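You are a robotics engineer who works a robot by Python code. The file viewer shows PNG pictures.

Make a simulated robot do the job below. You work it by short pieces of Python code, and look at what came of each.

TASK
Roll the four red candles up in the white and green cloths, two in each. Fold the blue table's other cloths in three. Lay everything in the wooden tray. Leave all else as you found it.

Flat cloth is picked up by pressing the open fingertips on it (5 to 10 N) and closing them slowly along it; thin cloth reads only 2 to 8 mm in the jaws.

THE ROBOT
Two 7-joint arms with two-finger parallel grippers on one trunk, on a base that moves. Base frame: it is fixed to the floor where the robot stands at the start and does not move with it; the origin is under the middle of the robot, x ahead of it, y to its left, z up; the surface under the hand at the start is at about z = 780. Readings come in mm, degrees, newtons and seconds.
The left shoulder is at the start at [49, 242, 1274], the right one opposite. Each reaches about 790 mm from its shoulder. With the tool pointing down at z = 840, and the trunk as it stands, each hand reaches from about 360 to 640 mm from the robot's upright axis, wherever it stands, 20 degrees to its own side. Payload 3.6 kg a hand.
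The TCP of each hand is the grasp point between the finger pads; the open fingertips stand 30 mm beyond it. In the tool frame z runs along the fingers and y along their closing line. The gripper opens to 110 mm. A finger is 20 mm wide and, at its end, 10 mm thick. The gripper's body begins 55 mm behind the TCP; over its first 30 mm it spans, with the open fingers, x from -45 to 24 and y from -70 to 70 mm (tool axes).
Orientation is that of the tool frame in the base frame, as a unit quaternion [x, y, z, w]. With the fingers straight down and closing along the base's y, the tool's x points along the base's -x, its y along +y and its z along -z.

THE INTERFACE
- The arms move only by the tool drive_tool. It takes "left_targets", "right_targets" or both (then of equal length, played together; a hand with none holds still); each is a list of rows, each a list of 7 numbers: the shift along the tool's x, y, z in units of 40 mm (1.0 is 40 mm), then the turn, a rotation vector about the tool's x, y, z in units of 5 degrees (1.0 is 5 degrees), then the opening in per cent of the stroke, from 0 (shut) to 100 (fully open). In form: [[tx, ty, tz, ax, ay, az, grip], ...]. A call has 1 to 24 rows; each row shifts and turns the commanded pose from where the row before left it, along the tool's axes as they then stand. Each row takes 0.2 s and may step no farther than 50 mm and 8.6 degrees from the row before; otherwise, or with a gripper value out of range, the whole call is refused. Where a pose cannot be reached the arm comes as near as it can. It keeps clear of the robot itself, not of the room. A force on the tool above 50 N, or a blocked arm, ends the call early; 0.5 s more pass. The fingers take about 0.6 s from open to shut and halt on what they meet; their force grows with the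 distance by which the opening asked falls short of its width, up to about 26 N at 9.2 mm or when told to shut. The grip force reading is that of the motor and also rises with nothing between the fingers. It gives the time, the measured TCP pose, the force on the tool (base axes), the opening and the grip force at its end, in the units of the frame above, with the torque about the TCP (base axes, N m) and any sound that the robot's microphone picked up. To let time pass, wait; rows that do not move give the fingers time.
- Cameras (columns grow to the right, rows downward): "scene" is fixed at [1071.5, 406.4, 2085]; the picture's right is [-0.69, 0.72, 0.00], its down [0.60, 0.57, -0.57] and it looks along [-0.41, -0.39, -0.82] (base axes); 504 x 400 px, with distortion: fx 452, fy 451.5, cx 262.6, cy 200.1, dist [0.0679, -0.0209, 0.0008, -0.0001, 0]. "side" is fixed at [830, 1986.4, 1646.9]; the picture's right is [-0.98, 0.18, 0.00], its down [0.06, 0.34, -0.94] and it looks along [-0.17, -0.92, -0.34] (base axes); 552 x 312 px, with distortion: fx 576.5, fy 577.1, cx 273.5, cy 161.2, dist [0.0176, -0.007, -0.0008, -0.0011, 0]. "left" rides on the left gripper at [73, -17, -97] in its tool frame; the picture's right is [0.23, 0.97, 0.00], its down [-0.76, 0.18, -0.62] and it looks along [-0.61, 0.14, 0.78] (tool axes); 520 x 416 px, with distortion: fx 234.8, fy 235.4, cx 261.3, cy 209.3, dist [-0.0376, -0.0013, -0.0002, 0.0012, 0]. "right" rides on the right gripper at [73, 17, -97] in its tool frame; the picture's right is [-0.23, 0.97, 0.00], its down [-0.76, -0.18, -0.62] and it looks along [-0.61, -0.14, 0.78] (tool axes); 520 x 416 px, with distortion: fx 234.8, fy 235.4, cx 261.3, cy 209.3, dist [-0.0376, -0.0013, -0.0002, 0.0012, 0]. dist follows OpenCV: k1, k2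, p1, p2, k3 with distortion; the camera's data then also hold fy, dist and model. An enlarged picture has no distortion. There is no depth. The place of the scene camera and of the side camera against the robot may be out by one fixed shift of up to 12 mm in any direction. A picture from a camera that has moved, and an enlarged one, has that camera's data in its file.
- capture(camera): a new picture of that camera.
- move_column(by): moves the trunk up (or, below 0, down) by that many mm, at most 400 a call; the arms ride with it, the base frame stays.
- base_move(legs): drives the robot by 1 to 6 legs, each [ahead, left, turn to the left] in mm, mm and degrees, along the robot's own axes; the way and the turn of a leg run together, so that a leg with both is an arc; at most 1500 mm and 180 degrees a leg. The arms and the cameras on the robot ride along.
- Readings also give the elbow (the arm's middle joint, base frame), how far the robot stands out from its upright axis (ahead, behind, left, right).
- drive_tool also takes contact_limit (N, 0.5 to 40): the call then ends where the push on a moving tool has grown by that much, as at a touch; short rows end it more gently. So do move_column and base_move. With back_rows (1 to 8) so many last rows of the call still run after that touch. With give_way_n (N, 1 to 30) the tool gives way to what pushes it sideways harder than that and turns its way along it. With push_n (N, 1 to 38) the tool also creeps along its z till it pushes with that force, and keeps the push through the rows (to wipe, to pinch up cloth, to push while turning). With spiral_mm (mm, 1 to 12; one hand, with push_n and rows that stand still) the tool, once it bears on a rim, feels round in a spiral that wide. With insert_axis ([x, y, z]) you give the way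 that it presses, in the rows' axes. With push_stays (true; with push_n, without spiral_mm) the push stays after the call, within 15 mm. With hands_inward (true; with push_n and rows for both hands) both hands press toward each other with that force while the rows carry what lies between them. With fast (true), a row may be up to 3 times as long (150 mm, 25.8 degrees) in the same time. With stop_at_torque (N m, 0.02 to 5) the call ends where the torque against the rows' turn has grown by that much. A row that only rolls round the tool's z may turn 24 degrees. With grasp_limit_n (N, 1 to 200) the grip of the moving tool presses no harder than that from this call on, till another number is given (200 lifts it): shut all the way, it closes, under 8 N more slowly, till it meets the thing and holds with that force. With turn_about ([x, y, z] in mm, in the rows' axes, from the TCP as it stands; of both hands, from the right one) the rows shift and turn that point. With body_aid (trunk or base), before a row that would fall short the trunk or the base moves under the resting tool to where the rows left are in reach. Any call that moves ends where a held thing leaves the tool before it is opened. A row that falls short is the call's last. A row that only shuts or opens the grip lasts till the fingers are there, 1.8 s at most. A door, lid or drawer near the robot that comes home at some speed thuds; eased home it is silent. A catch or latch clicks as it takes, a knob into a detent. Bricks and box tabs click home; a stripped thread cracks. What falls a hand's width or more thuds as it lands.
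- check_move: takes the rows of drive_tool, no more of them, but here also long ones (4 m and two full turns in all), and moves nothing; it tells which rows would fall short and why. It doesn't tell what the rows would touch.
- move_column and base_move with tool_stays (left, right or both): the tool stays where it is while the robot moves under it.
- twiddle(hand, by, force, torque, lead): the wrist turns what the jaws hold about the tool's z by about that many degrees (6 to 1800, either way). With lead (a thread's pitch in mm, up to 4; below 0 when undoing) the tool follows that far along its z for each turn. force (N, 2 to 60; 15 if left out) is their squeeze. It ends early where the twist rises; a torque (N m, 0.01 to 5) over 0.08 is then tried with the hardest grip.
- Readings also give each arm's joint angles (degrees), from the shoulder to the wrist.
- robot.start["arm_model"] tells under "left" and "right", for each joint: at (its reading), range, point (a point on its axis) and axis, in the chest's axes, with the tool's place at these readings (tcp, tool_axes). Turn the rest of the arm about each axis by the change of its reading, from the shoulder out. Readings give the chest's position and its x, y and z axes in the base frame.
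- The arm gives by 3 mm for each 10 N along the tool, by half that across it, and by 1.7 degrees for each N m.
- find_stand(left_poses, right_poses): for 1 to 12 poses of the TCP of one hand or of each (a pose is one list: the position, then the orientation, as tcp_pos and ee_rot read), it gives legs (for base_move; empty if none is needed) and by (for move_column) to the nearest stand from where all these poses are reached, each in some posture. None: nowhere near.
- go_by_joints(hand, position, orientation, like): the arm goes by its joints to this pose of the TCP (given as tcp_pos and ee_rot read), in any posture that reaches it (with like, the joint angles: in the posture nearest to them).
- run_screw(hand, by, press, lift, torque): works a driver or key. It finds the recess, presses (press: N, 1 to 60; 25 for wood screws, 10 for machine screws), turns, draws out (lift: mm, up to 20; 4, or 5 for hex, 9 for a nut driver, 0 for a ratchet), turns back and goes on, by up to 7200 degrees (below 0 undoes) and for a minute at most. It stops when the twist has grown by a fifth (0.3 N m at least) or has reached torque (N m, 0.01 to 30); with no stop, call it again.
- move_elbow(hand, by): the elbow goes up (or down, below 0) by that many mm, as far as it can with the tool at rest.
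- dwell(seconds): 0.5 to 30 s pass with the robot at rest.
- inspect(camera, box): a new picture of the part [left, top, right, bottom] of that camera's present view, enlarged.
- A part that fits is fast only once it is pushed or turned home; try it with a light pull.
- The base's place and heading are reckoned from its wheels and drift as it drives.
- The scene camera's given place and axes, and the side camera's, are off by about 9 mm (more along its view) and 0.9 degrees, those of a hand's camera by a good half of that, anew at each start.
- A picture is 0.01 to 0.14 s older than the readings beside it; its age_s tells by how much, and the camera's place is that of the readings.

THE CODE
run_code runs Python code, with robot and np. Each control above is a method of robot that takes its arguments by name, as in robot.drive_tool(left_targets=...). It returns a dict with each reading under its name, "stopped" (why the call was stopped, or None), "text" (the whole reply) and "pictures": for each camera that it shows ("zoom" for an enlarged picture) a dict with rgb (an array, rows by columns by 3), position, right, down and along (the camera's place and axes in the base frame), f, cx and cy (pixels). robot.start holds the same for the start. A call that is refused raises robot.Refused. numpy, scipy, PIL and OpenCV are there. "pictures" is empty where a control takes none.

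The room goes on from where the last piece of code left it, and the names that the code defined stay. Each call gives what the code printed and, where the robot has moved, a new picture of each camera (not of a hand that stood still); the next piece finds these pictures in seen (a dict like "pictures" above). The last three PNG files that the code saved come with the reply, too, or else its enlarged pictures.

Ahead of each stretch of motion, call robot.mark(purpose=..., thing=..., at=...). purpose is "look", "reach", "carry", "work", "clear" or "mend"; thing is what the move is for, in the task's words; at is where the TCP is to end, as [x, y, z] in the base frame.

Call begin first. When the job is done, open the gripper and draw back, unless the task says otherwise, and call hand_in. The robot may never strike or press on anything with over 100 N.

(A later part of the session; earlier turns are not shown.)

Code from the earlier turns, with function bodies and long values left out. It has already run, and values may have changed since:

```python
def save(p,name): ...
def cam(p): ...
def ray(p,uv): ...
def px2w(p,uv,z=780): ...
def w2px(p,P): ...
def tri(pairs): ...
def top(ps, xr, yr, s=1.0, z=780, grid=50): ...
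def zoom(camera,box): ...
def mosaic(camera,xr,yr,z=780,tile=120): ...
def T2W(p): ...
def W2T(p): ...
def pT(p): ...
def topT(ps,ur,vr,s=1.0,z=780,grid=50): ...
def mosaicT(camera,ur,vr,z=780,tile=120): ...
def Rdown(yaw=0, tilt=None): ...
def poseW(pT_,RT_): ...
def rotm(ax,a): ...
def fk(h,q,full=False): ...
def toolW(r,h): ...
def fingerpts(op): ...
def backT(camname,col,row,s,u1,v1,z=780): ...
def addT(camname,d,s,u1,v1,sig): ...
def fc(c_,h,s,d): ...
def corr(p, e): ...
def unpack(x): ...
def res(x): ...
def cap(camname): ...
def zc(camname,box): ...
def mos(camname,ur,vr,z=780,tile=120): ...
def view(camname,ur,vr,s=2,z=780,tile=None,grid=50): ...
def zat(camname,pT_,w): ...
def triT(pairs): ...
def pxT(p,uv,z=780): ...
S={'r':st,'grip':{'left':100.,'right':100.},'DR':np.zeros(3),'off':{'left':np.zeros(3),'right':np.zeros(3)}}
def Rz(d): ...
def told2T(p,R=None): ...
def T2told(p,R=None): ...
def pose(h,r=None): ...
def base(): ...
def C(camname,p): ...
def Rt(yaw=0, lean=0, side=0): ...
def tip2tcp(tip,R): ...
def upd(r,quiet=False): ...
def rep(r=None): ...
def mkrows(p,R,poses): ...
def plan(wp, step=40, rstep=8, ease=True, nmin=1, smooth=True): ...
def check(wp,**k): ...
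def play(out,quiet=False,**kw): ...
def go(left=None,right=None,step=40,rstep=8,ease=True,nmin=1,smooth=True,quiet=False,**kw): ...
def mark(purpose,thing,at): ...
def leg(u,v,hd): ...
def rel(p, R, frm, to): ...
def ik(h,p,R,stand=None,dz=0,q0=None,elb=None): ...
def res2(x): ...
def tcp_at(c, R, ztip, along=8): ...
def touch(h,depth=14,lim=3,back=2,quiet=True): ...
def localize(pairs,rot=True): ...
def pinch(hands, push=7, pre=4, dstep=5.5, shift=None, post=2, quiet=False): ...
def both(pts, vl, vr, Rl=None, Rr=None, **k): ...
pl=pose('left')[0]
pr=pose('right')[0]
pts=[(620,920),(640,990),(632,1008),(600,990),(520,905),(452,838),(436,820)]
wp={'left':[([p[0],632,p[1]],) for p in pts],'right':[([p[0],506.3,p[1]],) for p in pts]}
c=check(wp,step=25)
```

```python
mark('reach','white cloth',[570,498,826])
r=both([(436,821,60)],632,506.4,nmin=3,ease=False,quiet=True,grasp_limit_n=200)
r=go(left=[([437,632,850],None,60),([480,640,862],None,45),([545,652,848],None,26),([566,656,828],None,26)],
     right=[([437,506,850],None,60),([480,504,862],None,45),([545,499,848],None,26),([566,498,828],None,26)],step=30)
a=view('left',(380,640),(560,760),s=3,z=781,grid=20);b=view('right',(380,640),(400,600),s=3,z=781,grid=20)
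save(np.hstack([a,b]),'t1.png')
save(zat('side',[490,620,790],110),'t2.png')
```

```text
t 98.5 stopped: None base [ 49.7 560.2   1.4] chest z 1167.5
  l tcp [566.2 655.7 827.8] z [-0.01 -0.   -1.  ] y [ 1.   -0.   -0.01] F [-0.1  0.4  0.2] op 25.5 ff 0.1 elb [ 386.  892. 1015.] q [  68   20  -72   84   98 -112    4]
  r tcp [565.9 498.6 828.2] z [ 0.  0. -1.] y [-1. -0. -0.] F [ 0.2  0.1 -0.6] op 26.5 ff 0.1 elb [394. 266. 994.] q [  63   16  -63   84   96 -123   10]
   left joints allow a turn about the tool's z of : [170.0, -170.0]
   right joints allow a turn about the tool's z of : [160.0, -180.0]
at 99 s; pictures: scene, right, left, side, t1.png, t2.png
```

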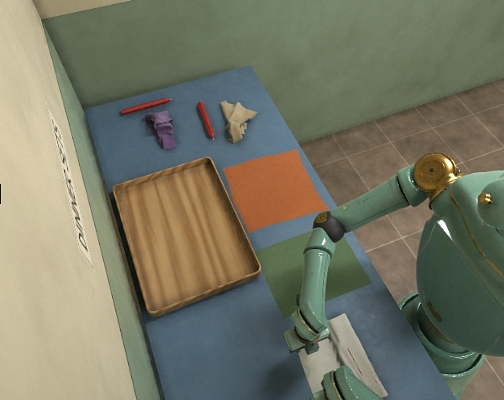

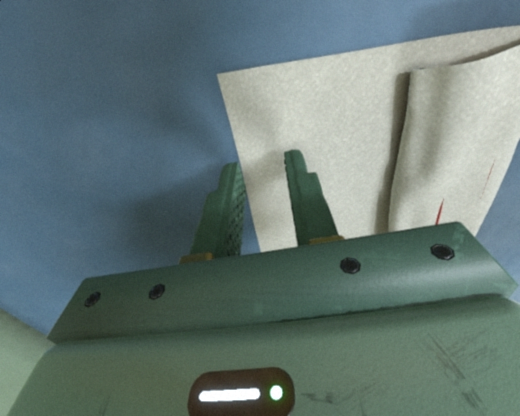

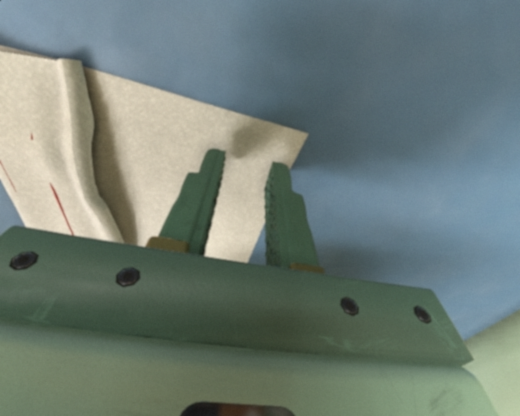

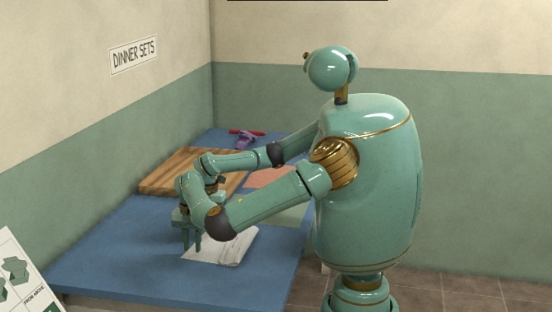

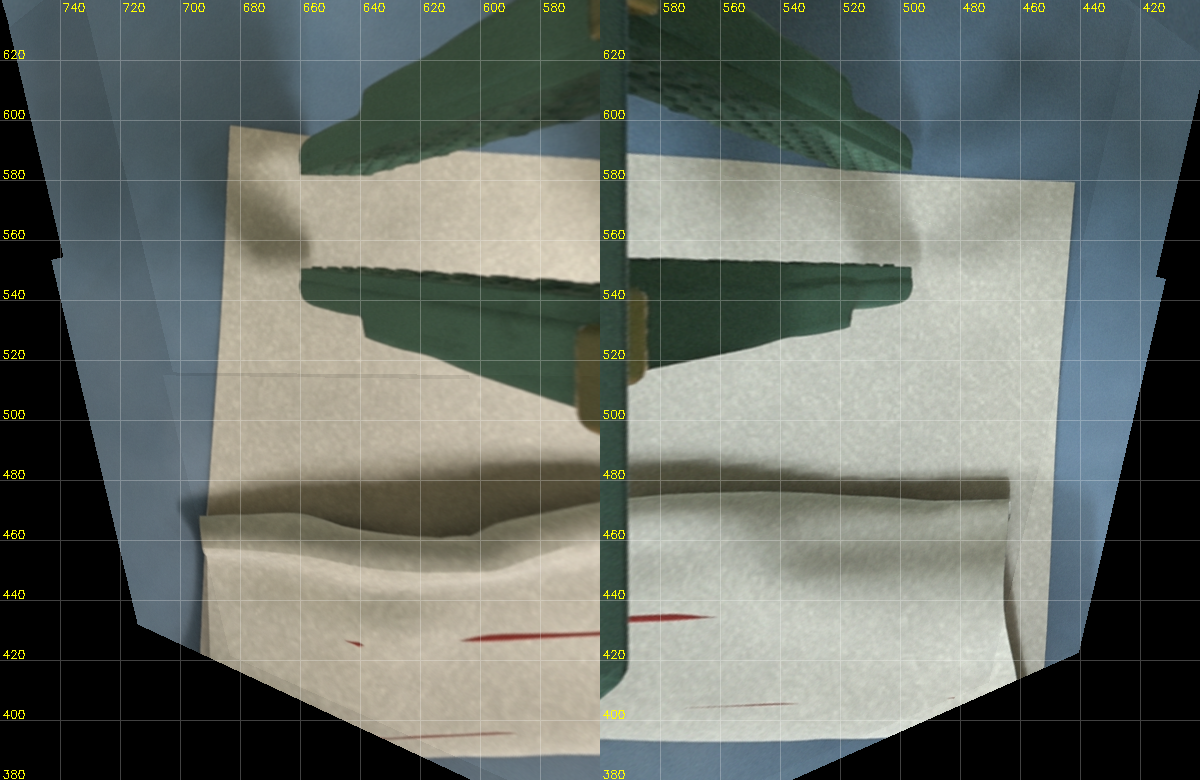

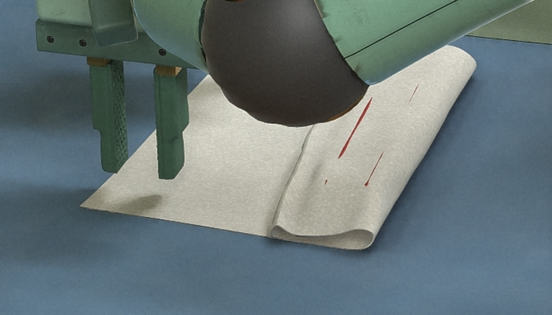

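```python
mark('reach','white cloth',[559,498,811])
r=go(left=[([582,654,817],Rt(-93,0,2))],right=[([570,498,817],Rt(87,0,-2))],quiet=True)
r=pinch(['left','right'],pre=5,dstep=4.5,shift={'left':-10,'right':10})
save(np.hstack([zc('left',[130,60,400,276])['rgb'],zc('right',[130,60,400,276])['rgb']]),'t1.png')
save(zat('side',[560,660,790],60),'t2.png')
```

```text
t 102.1 stopped: None base [ 49.8 560.2   1.4] chest z 1167.8
  l tcp [571.5 654.6 810.7] z [-0.02  0.   -1.  ] y [ 1.   -0.05 -0.02] F [ 1.4 -0.4  7.6] op 0.0 ff 20.1 elb [ 385.  882. 1008.] q [  67   18  -72   79   96 -111   -2]
  r tcp [560.5 498.6 811. ] z [-0.03  0.   -1.  ] y [-1.    0.05  0.03] F [1.8 0.2 6.5] op 1.0 ff 0.6 elb [390. 269. 987.] q [  62   16  -64   82   95 -121   11]
   left_mean force : [1.31, -0.72, 6.95]
   right_mean force : [1.56, -0.87, 6.78]
   left joints allow a turn about the tool's z of : [170.0, -170.0]
   right joints allow a turn about the tool's z of : [160.0, -180.0]
at 102 s; pictures: scene, right, left, side, t1.png, t2.png
```

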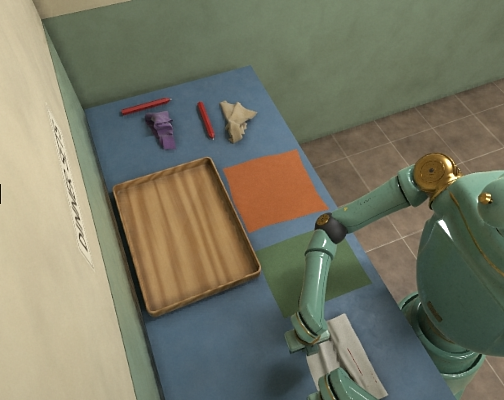

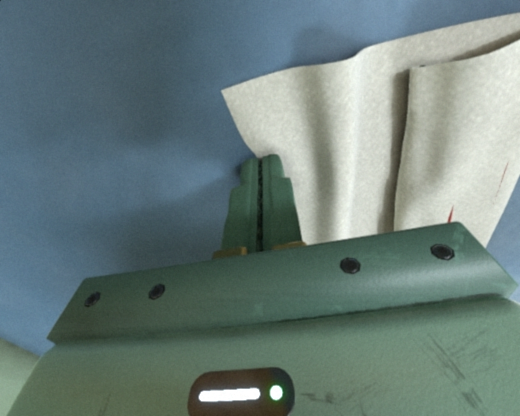

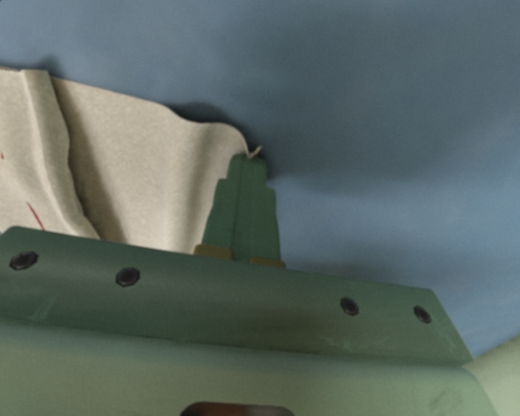

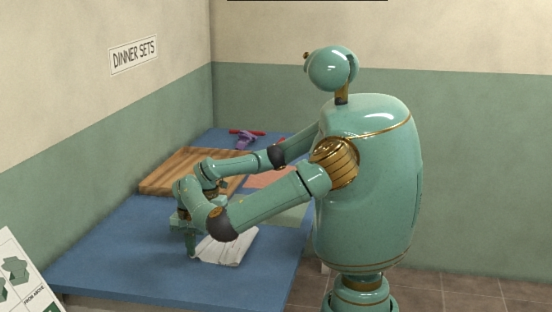

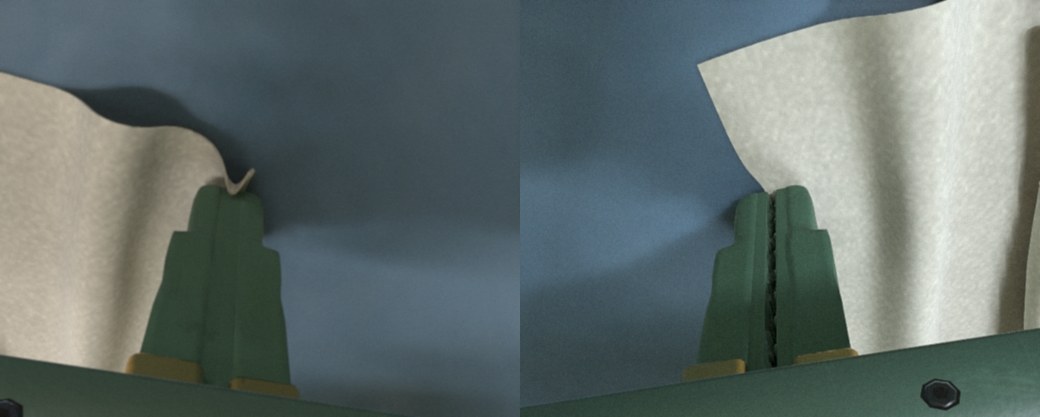

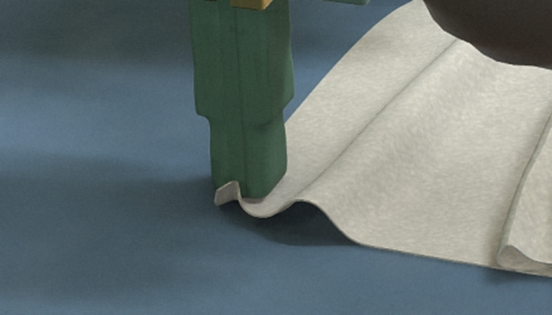

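```python
mark('mend','white cloth',[552,498,828])
r=go(left=[([571.5,654.6,822],Rt(-93),12),([562,653,828],Rt(-93),32)],right=[([560.5,498.6,822],Rt(87),12),([552,498,828],Rt(87),32)],step=10)
a=view('left',(440,620),(560,760),s=3,z=781,grid=20);b=view('right',(440,620),(400,600),s=3,z=781,grid=20)
save(np.hstack([a,b]),'t1.png')
save(zat('side',[530,660,790],70),'t2.png')
```

```text
t 103.4 stopped: None base [ 49.8 560.2   1.4] chest z 1167.4
  l tcp [562.1 653.7 824.8] z [-0.01 -0.   -1.  ] y [ 1.   -0.05 -0.01] F [0.1 0.2 0.1] op 32.0 ff 0.1 elb [ 385.  892. 1013.] q [  68   20  -73   84   97 -112    2]
  r tcp [551.4 497.6 824.9] z [-0.01 -0.01 -1.  ] y [-1.    0.05  0.01] F [ 0.4 -0.1 -0.1] op 32.0 ff 0.1 elb [391. 261. 992.] q [  63   17  -65   87   97 -123   16]
   left joints allow a turn about the tool's z of : [170.0, -170.0]
   right joints allow a turn about the tool's z of : [160.0, -190.0]
at 103 s; pictures: scene, right, left, side, t1.png, t2.png
```

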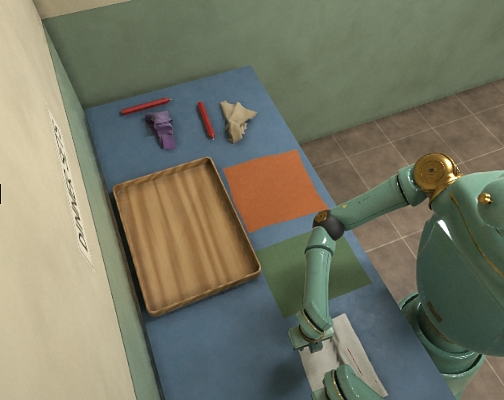

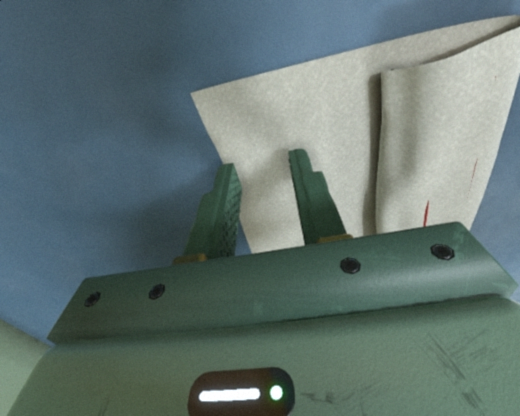

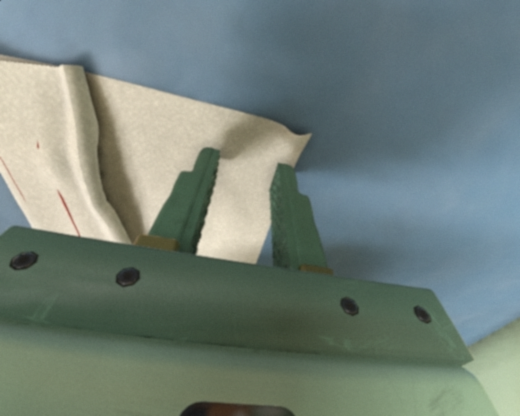

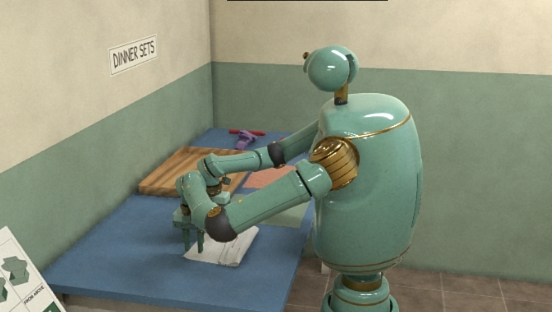

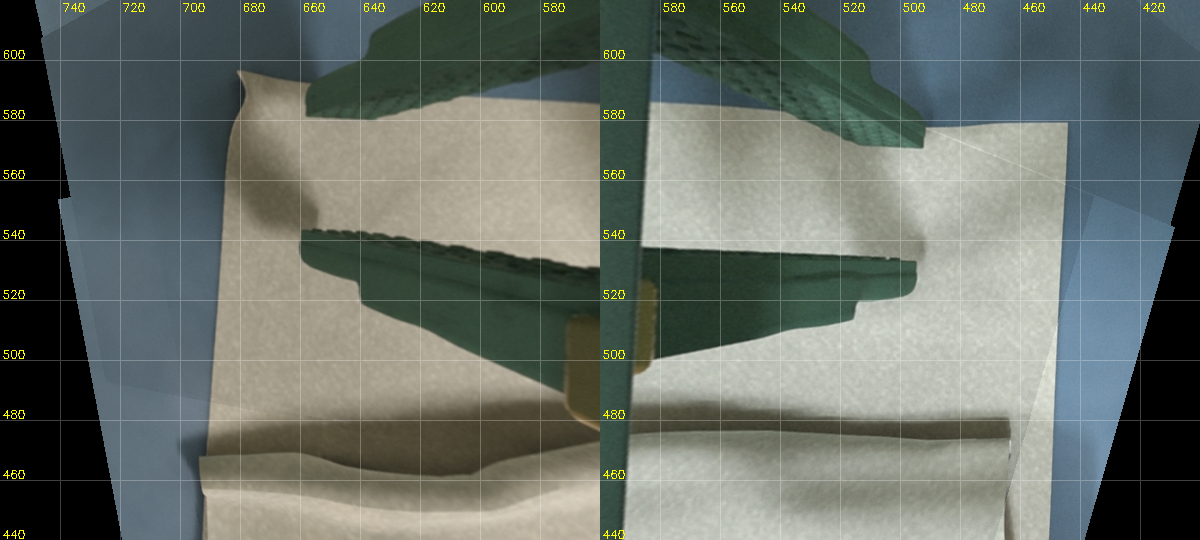

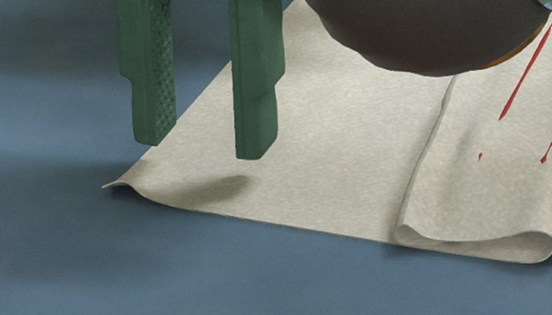

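```python
mark('mend','white cloth',[550,498,811])
r=go(left=[([570,653,816],Rt(-93),28)],right=[([557,498,816],Rt(87),28)],quiet=True,step=8)
r=pinch(['left','right'],pre=5,dstep=4.7,shift={'left':-8,'right':8})
save(np.hstack([zc('left',[130,60,400,276])['rgb'],zc('right',[130,60,400,276])['rgb']]),'t1.png')
save(zat('side',[560,660,790],60),'t2.png')
```

```text
t 107.1 stopped: None base [ 49.8 560.2   1.4] chest z 1167.5
  l tcp [562.3 652.5 810.8] z [ 0.    0.01 -1.  ] y [ 1.   -0.06  0.  ] F [1.2 0.2 5.1] op 1.6 ff 25.4 elb [ 381.  888. 1006.] q [  67   19  -73   83   94 -110    0]
  r tcp [549.7 498.7 811.1] z [ 0.  0. -1.] y [-1.    0.06 -0.  ] F [ 1.8 -0.7  8.2] op 1.8 ff 25.8 elb [385. 260. 983.] q [  61   17  -65   87   93 -120   14]
   left_mean force : [1.68, -0.54, 7.25]
   right_mean force : [1.52, -0.89, 6.97]
   left joints allow a turn about the tool's z of : [170.0, -170.0]
   right joints allow a turn about the tool's z of : [160.0, -180.0]
at 107 s; pictures: scene, right, left, side, t1.png, t2.png
```

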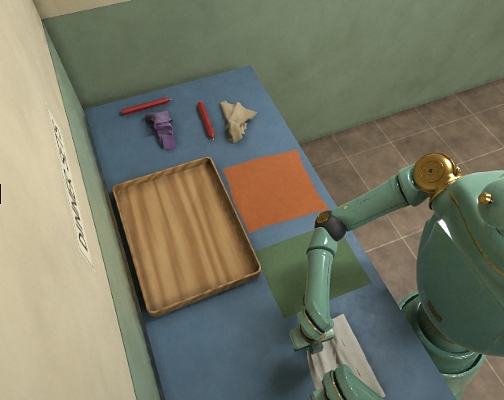

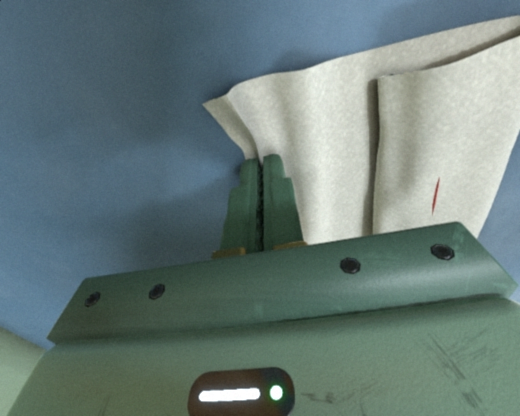

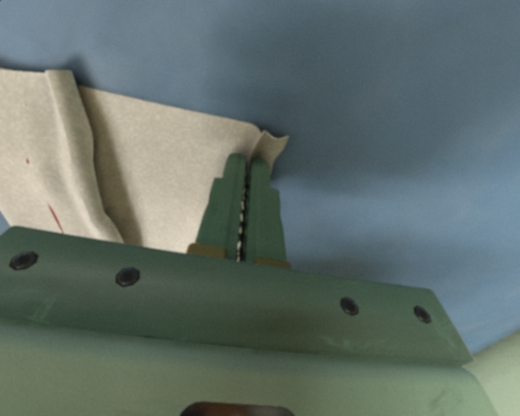

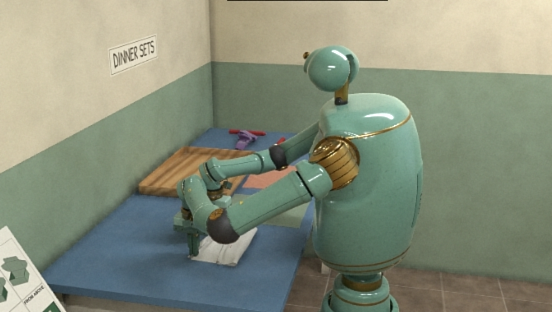

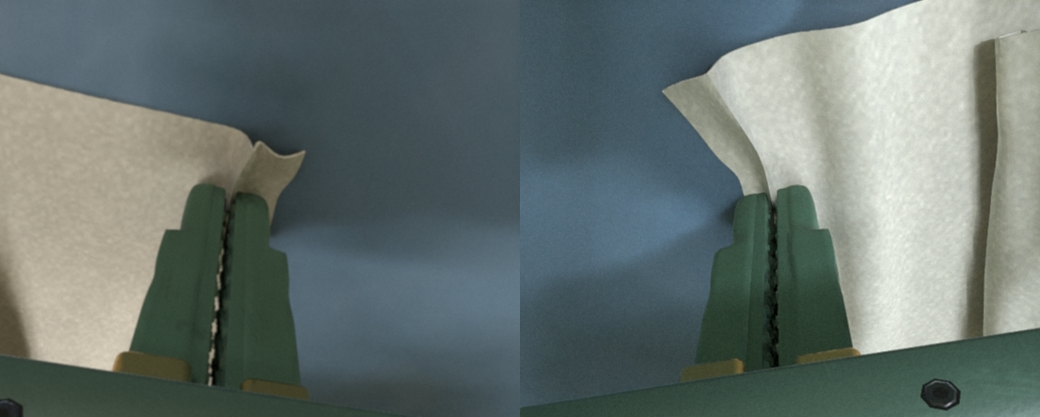

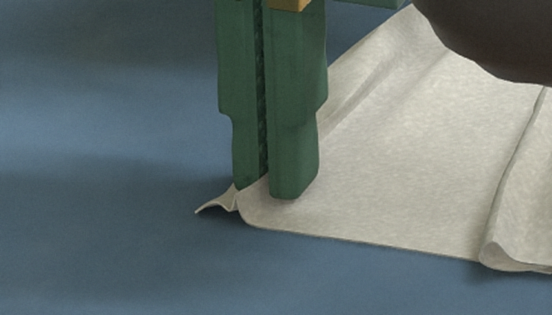

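```python
def arc2(pts,vl,vr,dl=0,dr=0):
    # pts: (u of the tips, z of the tips, tilt (fingers toward +u)[, opening])
    L=[];Rr=[]
    for p in pts:
        a=Rt(-90,0,-p[2]);b=Rt(90,0,p[2]);o=p[3] if len(p)>3 else None
        L.append((tip2tcp([p[0]+dl,vl,p[1]],a),a,o));Rr.append((tip2tcp([p[0]+dr,vr,p[1]],b),b,o))
    return {'left':L,'right':Rr}
wp=arc2([(545,812,0),(515,852,0),(465,874,5),(418,858,14),(392,820,20)],655,501)
c=check(wp,step=20)
mark('work','white cloth',wp['right'][2][0])
r=go(left=wp['left'][:3],right=wp['right'][:3],step=20)
save(zat('side',[470,620,820],90),'t2.png')
```

```text
14 rows: every row is in reach
t 109.5 stopped: None base [ 49.8 560.2   1.4] chest z 1167.4
  l tcp [462.5 656.2 901.3] z [ 0.08 -0.01 -1.  ] y [ 1.   -0.    0.08] F [-0.2  0.2  0. ] op 1.6 ff 26.1 elb [ 383.  946. 1057.] q [  76   31  -80  119  107 -119   33]
  r tcp [461.7 500.2 901. ] z [ 0.08 -0.   -1.  ] y [-1.   -0.   -0.08] F [ 0.2  0.2 -0.2] op 1.8 ff 25.8 elb [ 403.  220. 1034.] q [  72   25  -74  117  111 -130   43]
   left joints allow a turn about the tool's z of : [220.0, -140.0]
   right joints allow a turn about the tool's z of : [140.0, -230.0]
at 110 s; pictures: scene, right, left, side, t2.png
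```

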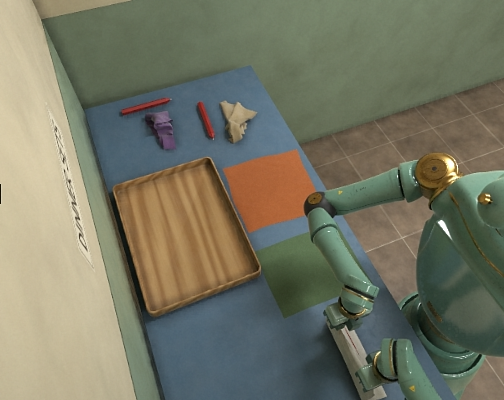

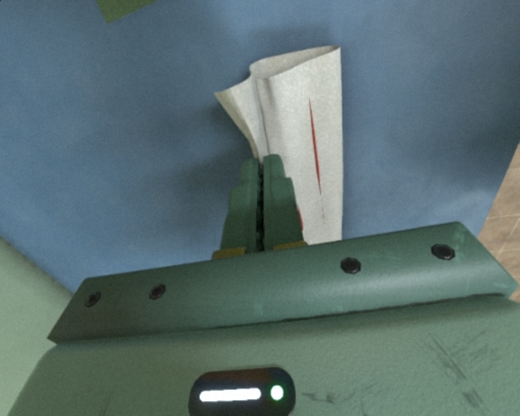

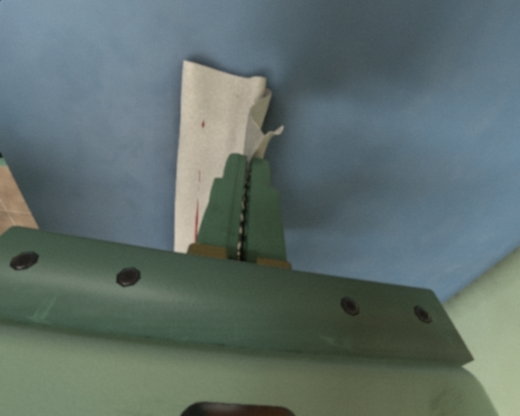

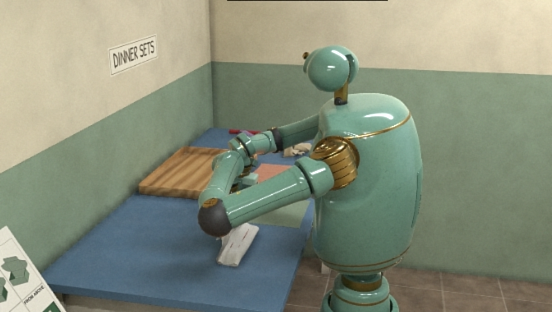

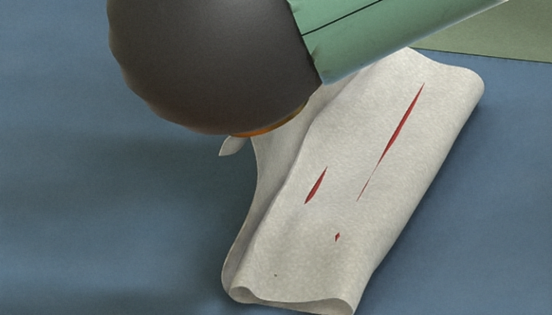

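```python
wp=arc2([(420,860,14),(390,828,20),(382,812,20)],655,501)
mark('work','white cloth',wp['right'][-1][0])
r=go(**wp,step=18)
save(np.hstack([zc('left',[110,20,400,252])['rgb'],zc('right',[110,20,400,252])['rgb']]),'t1.png')
save(zat('side',[430,620,800],90),'t2.png')
```

```text
t 111.6 stopped: None base [ 49.8 560.2   1.4] chest z 1167.6
  l tcp [371.7 654.4 840. ] z [ 0.35  0.   -0.94] y [0.94 0.   0.35] F [-0.   0.1  0.2] op 1.6 ff 25.8 elb [ 350.  946. 1000.] q [  64   31  -96  137   76 -125   56]
  r tcp [372.1 501.4 840.1] z [ 0.34  0.   -0.94] y [-0.94  0.   -0.34] F [ 0.2  0.1 -0.3] op 1.8 ff 26.0 elb [371. 222. 983.] q [  62   25  -91  135   84 -135   64]
   left joints allow a turn about the tool's z of : [250.0, -180.0]
   right joints allow a turn about the tool's z of : [110.0, -240.0]
at 112 s; pictures: scene, right, left, side, t1.png, t2.png
```

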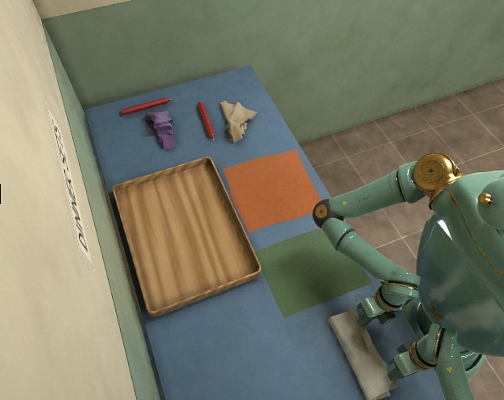

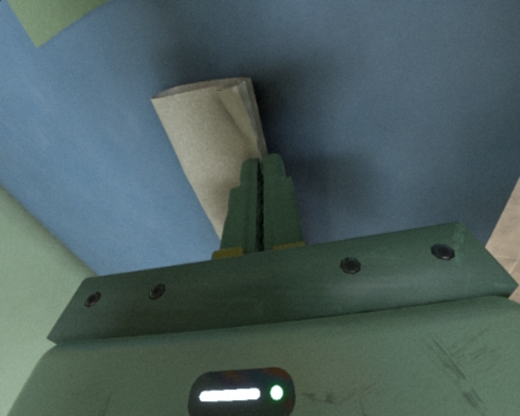

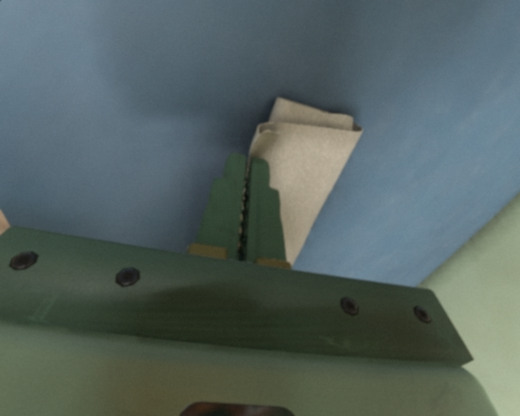

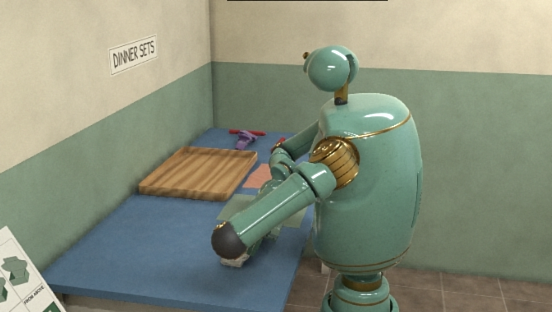

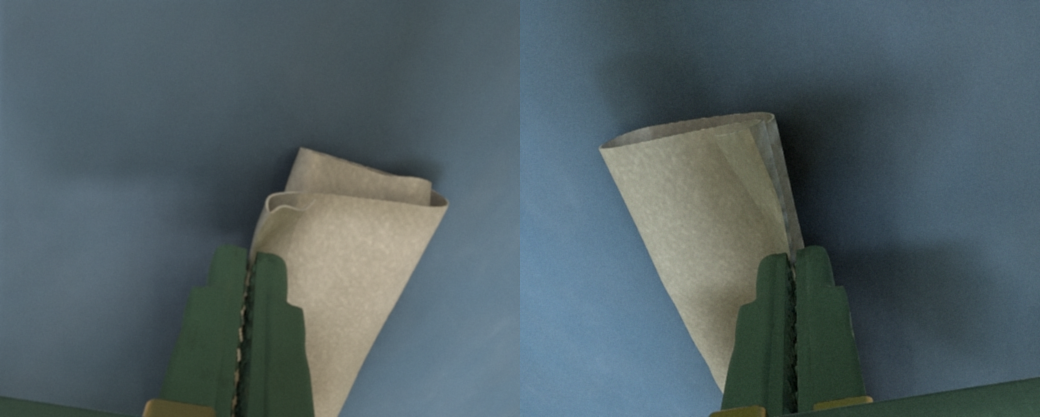

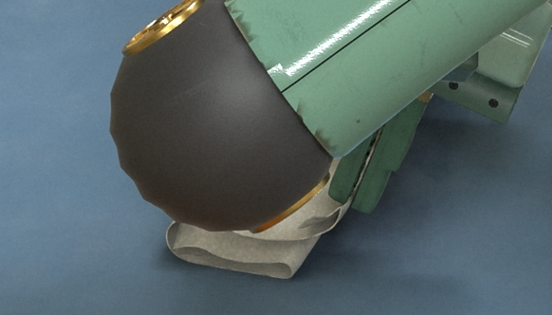

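```python
wp=arc2([(382,800,20),(383,793,20)],655,501)
mark('work','white cloth',wp['right'][-1][0])
r=go(**wp,step=10,quiet=True)
r=go(**arc2([(372,792,20,24)],655,501),nmin=4,ease=False,quiet=True)
mark('clear','white cloth',[400,501,870])
r=go(**arc2([(366,806,18,26),(385,835,8,50),(415,845,0,70)],655,501),step=18)
save(np.hstack([zc('left',[110,0,400,232])['rgb'],zc('right',[110,0,400,232])['rgb']]),'t1.png')
a=view('left',(340,500),(560,740),s=3.5,z=790,grid=20);b=view('right',(340,500),(420,600),s=3.5,z=790,grid=20)
save(np.hstack([a,b]),'t3.png')
save(zat('side',[430,620,800],90),'t2.png')
```

```text
t 116.2 stopped: None base [ 49.8 560.2   1.4] chest z 1167.3
  l tcp [415.4 655.8 874.8] z [ 0.  0. -1.] y [1. 0. 0.] F [0.2 0.1 0.3] op 70.4 ff 0.1 elb [ 373.  948. 1038.] q [  72   31  -83  123  107 -119   38]
  r tcp [415.1 501.7 875.1] z [-0. -0. -1.] y [-1.   -0.01  0.  ] F [ 0.2  0.1 -0.5] op 69.8 ff 0.0 elb [ 393.  218. 1017.] q [  68   26  -77  121  111 -129   47]
   left joints allow a turn about the tool's z of : [230.0, -140.0]
   right joints allow a turn about the tool's z of : [130.0, -230.0]
at 116 s; pictures: scene, right, left, side, t1.png, t3.png, t2.png
```

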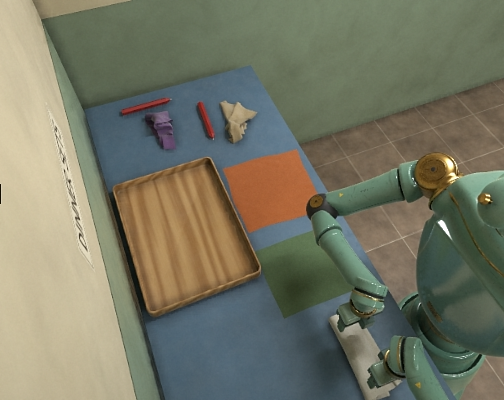

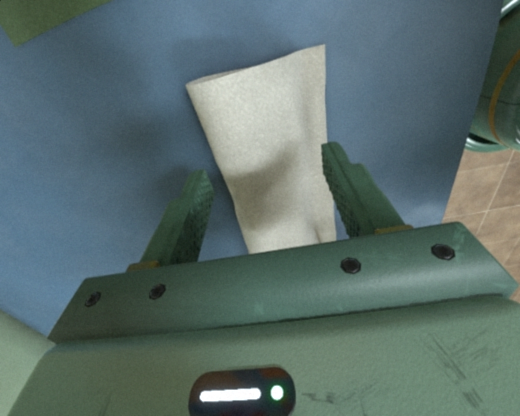

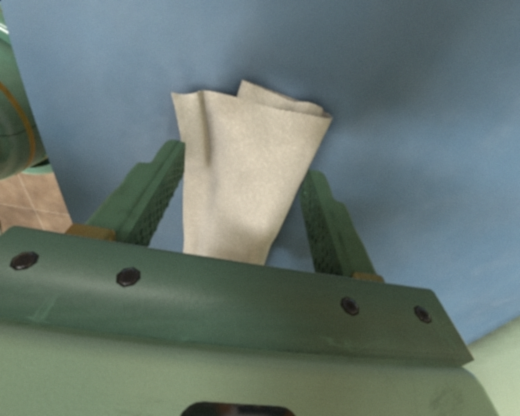

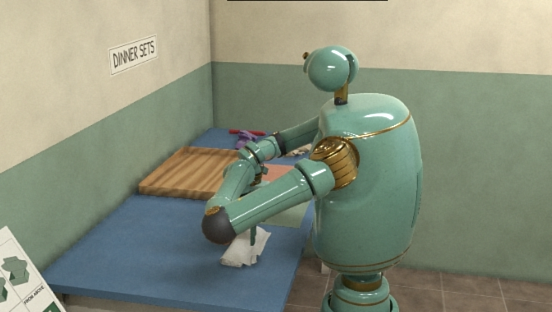

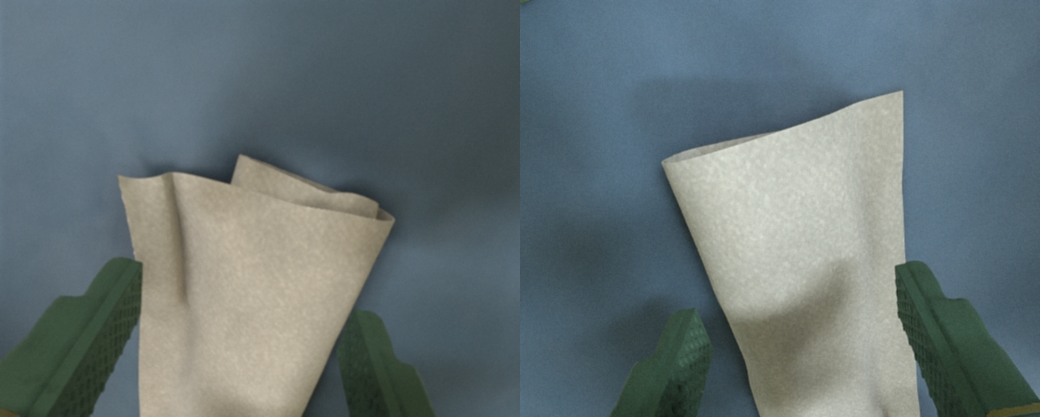

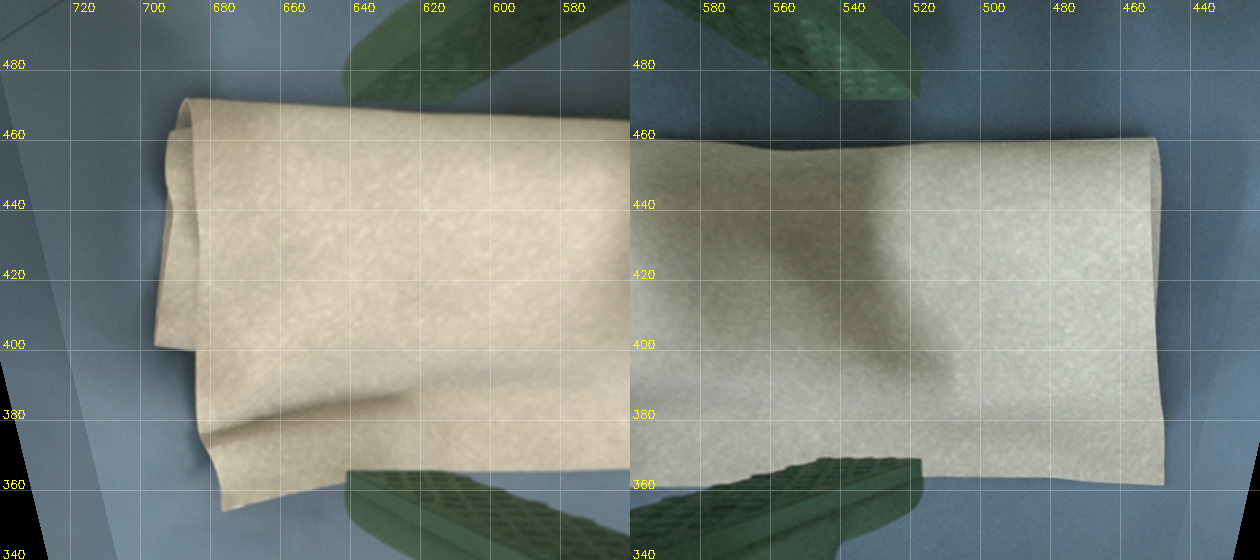

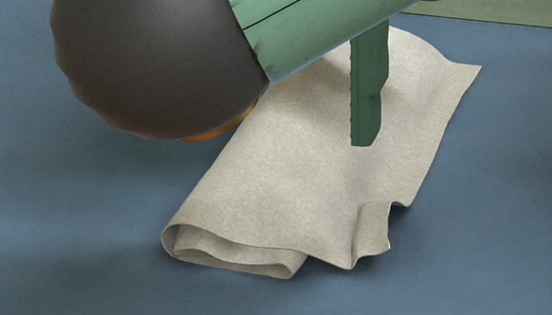

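```python
RL=Rt(-90,25)
pl=tcp_at([420,568],RL,788.5)
print(pl,ik('left',tcp_at([775,800],Rt(0,25),790),Rt(0,25)))
mark('reach','white roll',pl)
r=go(left=[(pl+[0,14,45],Rt(-90,20),100),(pl,RL,102)],right=[([450,410,900],Rt(70),70),([480,370,910],Rt(55,5),50)],step=22,quiet=True)
p=pose('left')[0]
r=go(left=[(p+[11,0,0],None,62)],nmin=7,ease=False,quiet=True)
r=go(left=[(None,None,0)],grasp_limit_n=15)
save(zc('left',[110,0,400,232]),'t1.png')
```

```text
[420.   577.3  815.69] (array([ 79.,  15., -80.,  37.,  81., -63.,  41.]), 0.0, array([ 414.,  869., 1062.]))
t 121.4 stopped: None base [ 49.8 560.2   1.4] chest z 1166.9
  l tcp [430.9 577.3 815.4] z [-0.   -0.43 -0.9 ] y [ 1.  0. -0.] F [-0.8  0.9  2.1] op 46.1 ff 12.8 elb [315. 930. 950.] q [ 50  28 -69 113  83 -91   8]
  r tcp [479.6 369.7 909.7] z [ 0.05  0.07 -1.  ] y [-0.82  0.57 -0.  ] F [ 0.2 -0.  -0.2] op 49.6 ff 0.2 elb [ 335.  103. 1058.] q [  67   50  -64  123  112 -118   52]
   left_mean force : [-0.19, 0.47, 0.33]
   right_mean force : [0.28, -0.04, -0.1]
   left joints allow a turn about the tool's z of : [180.0, -160.0]
at 122 s; pictures: scene, right, left, side, t1.png
```

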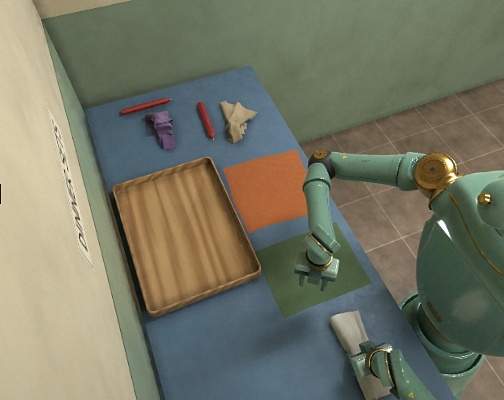

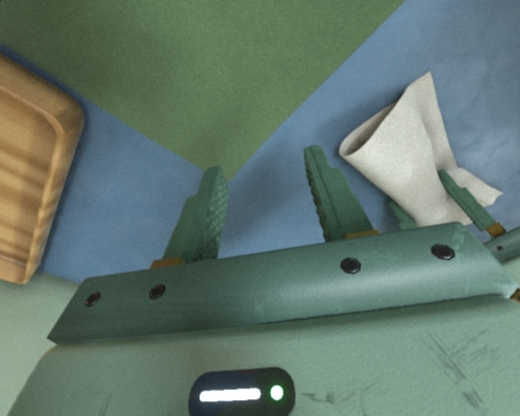

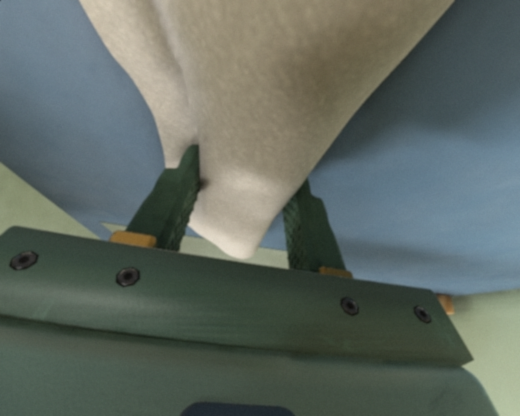

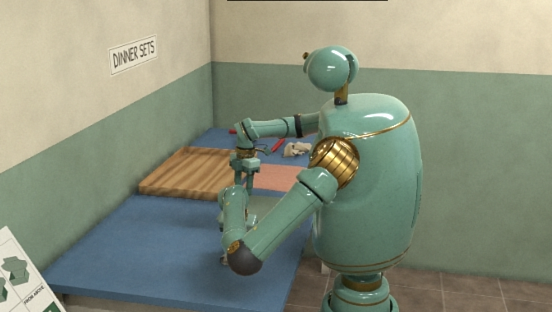

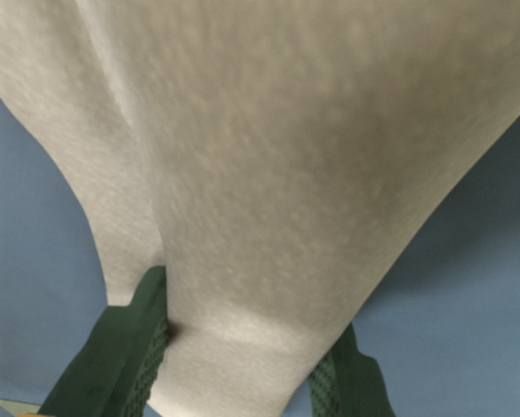

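```python
p=pose('left')[0];R0=Rt(0,25)
e=tcp_at([772,770],R0,788.5)
wp={'left':[(p+[0,3,50],None),([560,720,890],Rt(-55,25)),([720,835,880],Rt(-8,25)),(e+[0,72,42],R0),(e+[0,40,16],R0),(e+[0,0,7],R0)]}
c=check(wp,step=28)
if 'every row' in c['text']:
    mark('carry','white roll',e)
    r=go(**wp,step=28)
    r=touch('left',12,lim=3,back=0)
    save(zat('side',[760,780,800],110),'t2.png')
```

```text
22 rows: every row is in reach
t 127.3 stopped: None base [ 49.8 560.2   1.4] chest z 1167.7
  l tcp [763.1 768.7 823.6] z [ 0.42 -0.   -0.91] y [ 0.  1. -0.] F [-0.3  0.4 -1.4] op 46.0 ff 15.7 elb [ 403.  856. 1031.] q [ 71  12 -56  42  63 -73  44]
  r tcp [479.7 369.6 909.7] z [ 0.05  0.07 -1.  ] y [-0.82  0.57 -0.  ] F [ 0.3 -0.1  0. ] op 49.6 ff 0.1 elb [ 335.  103. 1058.] q [  67   50  -64  122  111 -118   52]
   left joints allow a turn about the tool's z of : [220.0, -130.0]
left touch: stopped in row 5 (left hand): the force on the tool changed by as much as was asked; the commanded pose now lies on the row's line, as far along as the tool got tip z [775.5 769.5 785.9] [0.2, 0.2, 0.3]
at 129 s; pictures: scene, left, side, t2.png
```

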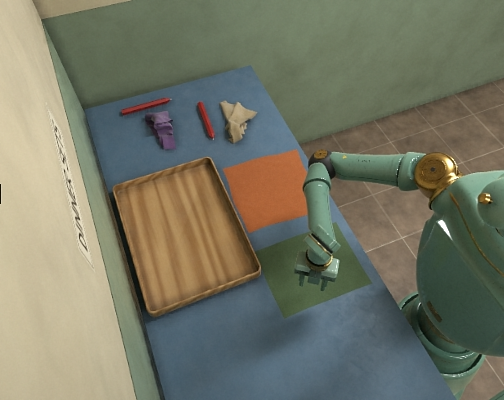

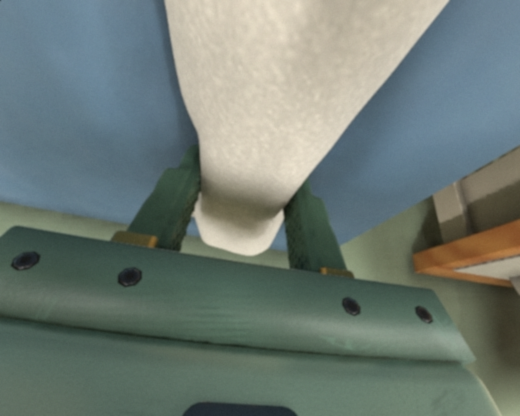

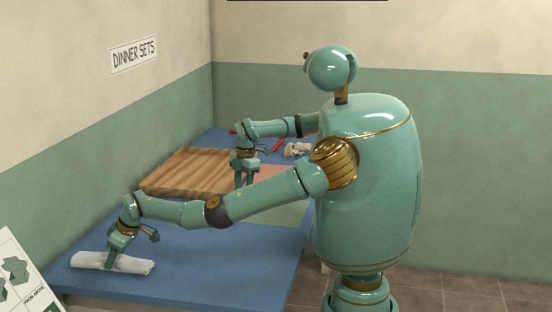

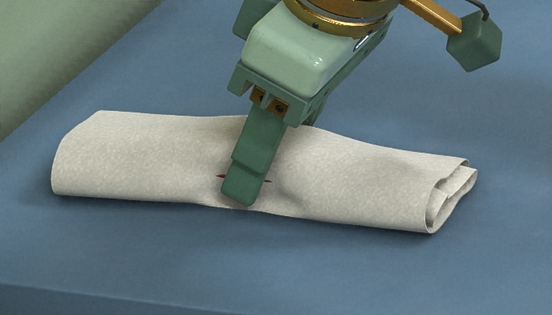

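```python
p=pose('left')[0]
A2=(62,-268,0)
RL=Rt(-93.6,20);RR_=Rt(1,25)
gL=tcp_at([542,-452],RL,786);gR=tcp_at([742,-610],RR_,787)
hl=rel(gL+[0,0,110],RL,A2,base());hr=rel(gR+[0,0,110],RR_,A2,base())
print(hl[0],hr[0],ik('left',gL,RL,A2),ik('right',gR,RR_,A2))
sdp=cap('side');c_,v_=ray(sdp,[(313,235),(315,250),(316,200)]);c_=W2T(c_);v_=W2T(v_);print([(c_+v*(560-c_[1])/v[1]).round() for v in v_])
mark('clear','white roll',hl[0])
r=go(left=[(p,None,68)],nmin=3,ease=False,quiet=True,grasp_limit_n=200)
r=go(left=[(p+[-18,0,45],None,68),([660,690,915],Rt(-25,23),55),(*hl,46)],right=[([510,350,915],Rt(48,8),50),([590,300,922],Rt(30,15),48),(*hr,46)])
print(r['stands out'])
e,_=rel(told2T(r['right_elbow']),np.eye(3),base(),A2);print('right elbow at the stand',e)
save(zat('side',[760,780,800],110),'t2.png')
```

```text
[534.3  395.15 924.19] [728.39 234.02 924.19] (array([ 64., -16., -67.,  52.,  81., -89.,  -8.]), 0.0, array([ 387., -138., 1005.])) (array([ 67.,  37., -62.,  60.,  76., -69.,  39.]), 0.0, array([ 374., -675., 1034.]))
[array([207., 560., 841.]), array([199., 560., 790.]), array([201., 560., 959.])]
t 133.7 stopped: None base [ 49.7 560.2   1.4] chest z 1167.7
  l tcp [534.3 394.3 922.9] z [-0.01 -0.34 -0.94] y [ 1.   -0.04  0.  ] F [-0.1  0.2  0.2] op 46.0 ff 0.0 elb [ 399.  718. 1042.] q [  73  -13  -66   66   94 -104    8]
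  r tcp [728.1 233.4 923.7] z [ 0.42  0.02 -0.91] y [-0.04  1.    0.  ] F [-0.  -0.2 -0.3] op 46.6 ff 0.1 elb [ 373.  144. 1062.] q [ 71  40 -51  71  82 -92  47]
   left joints allow a turn about the tool's z of : [180.0, -160.0]
   right joints allow a turn about the tool's z of : [120.0, -220.0]
[690.0, 290.0, 300.0, 500.0]
right elbow at the stand [ 375.44 -691.43 1061.9 ]
at 134 s; pictures: scene, right, left, side, t2.png
```

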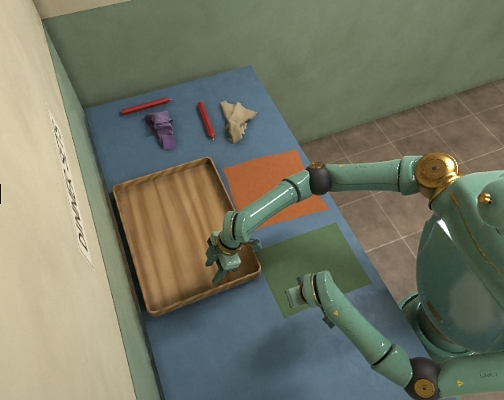

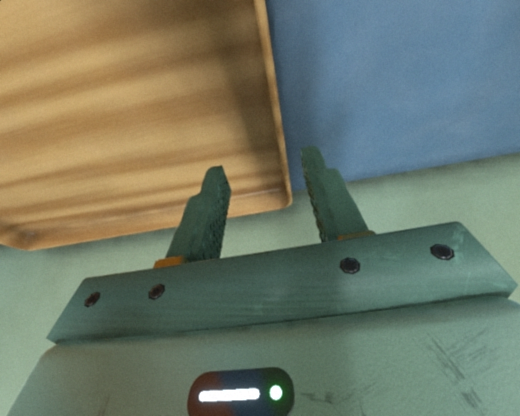

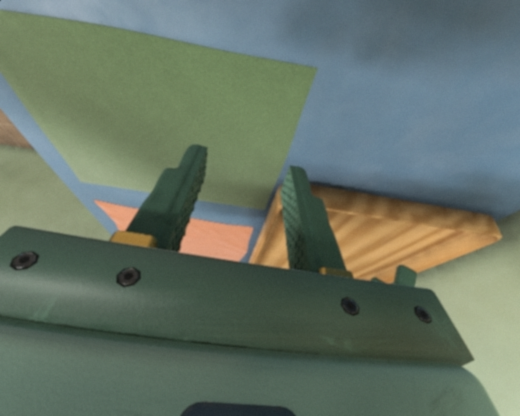

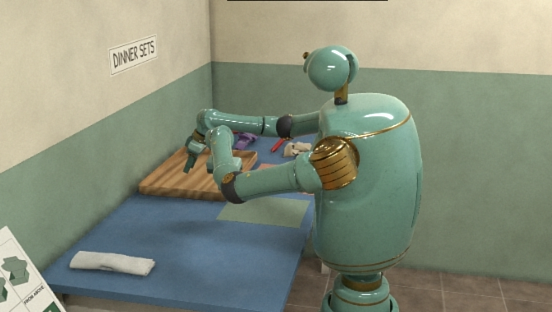

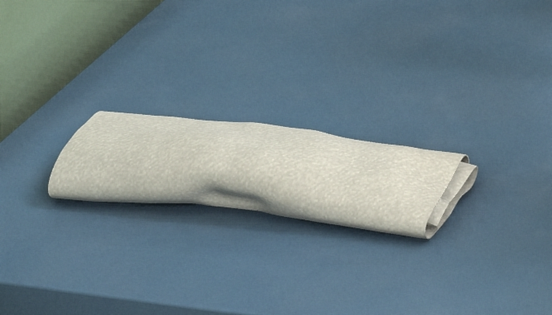

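```python
mark('reach','red candles',gL+[0,15,110])
r=upd(robot.base_move(legs=[leg(52,-240,0)]))
a=view('left',(400,700),(-640,-280),s=2.2,z=791,grid=20);b=view('right',(600,900),(-740,-440),s=2.2,z=791,grid=20)
save(np.hstack([a,b]),'t1.png')
```

```text
t 138.8 stopped: None base [  60.5 -259.6   -0.3] chest z 1167.7
  l tcp [ 536.5 -441.1  922.9] z [-0.02 -0.34 -0.94] y [ 1.   -0.07  0.  ] F [-0.1  0.3  0. ] op 46.0 ff 0.0 elb [ 411. -114. 1042.] q [  73  -13  -66   66   94 -104    8]
  r tcp [ 724.8 -608.9  923.9] z [ 0.42  0.01 -0.91] y [-0.01  1.    0.01] F [ 0.3  0.1 -0.4] op 46.6 ff 0.0 elb [ 368. -685. 1062.] q [ 72  40 -51  71  82 -92  47]
at 139 s; pictures: scene, right, left, side, t1.png
```

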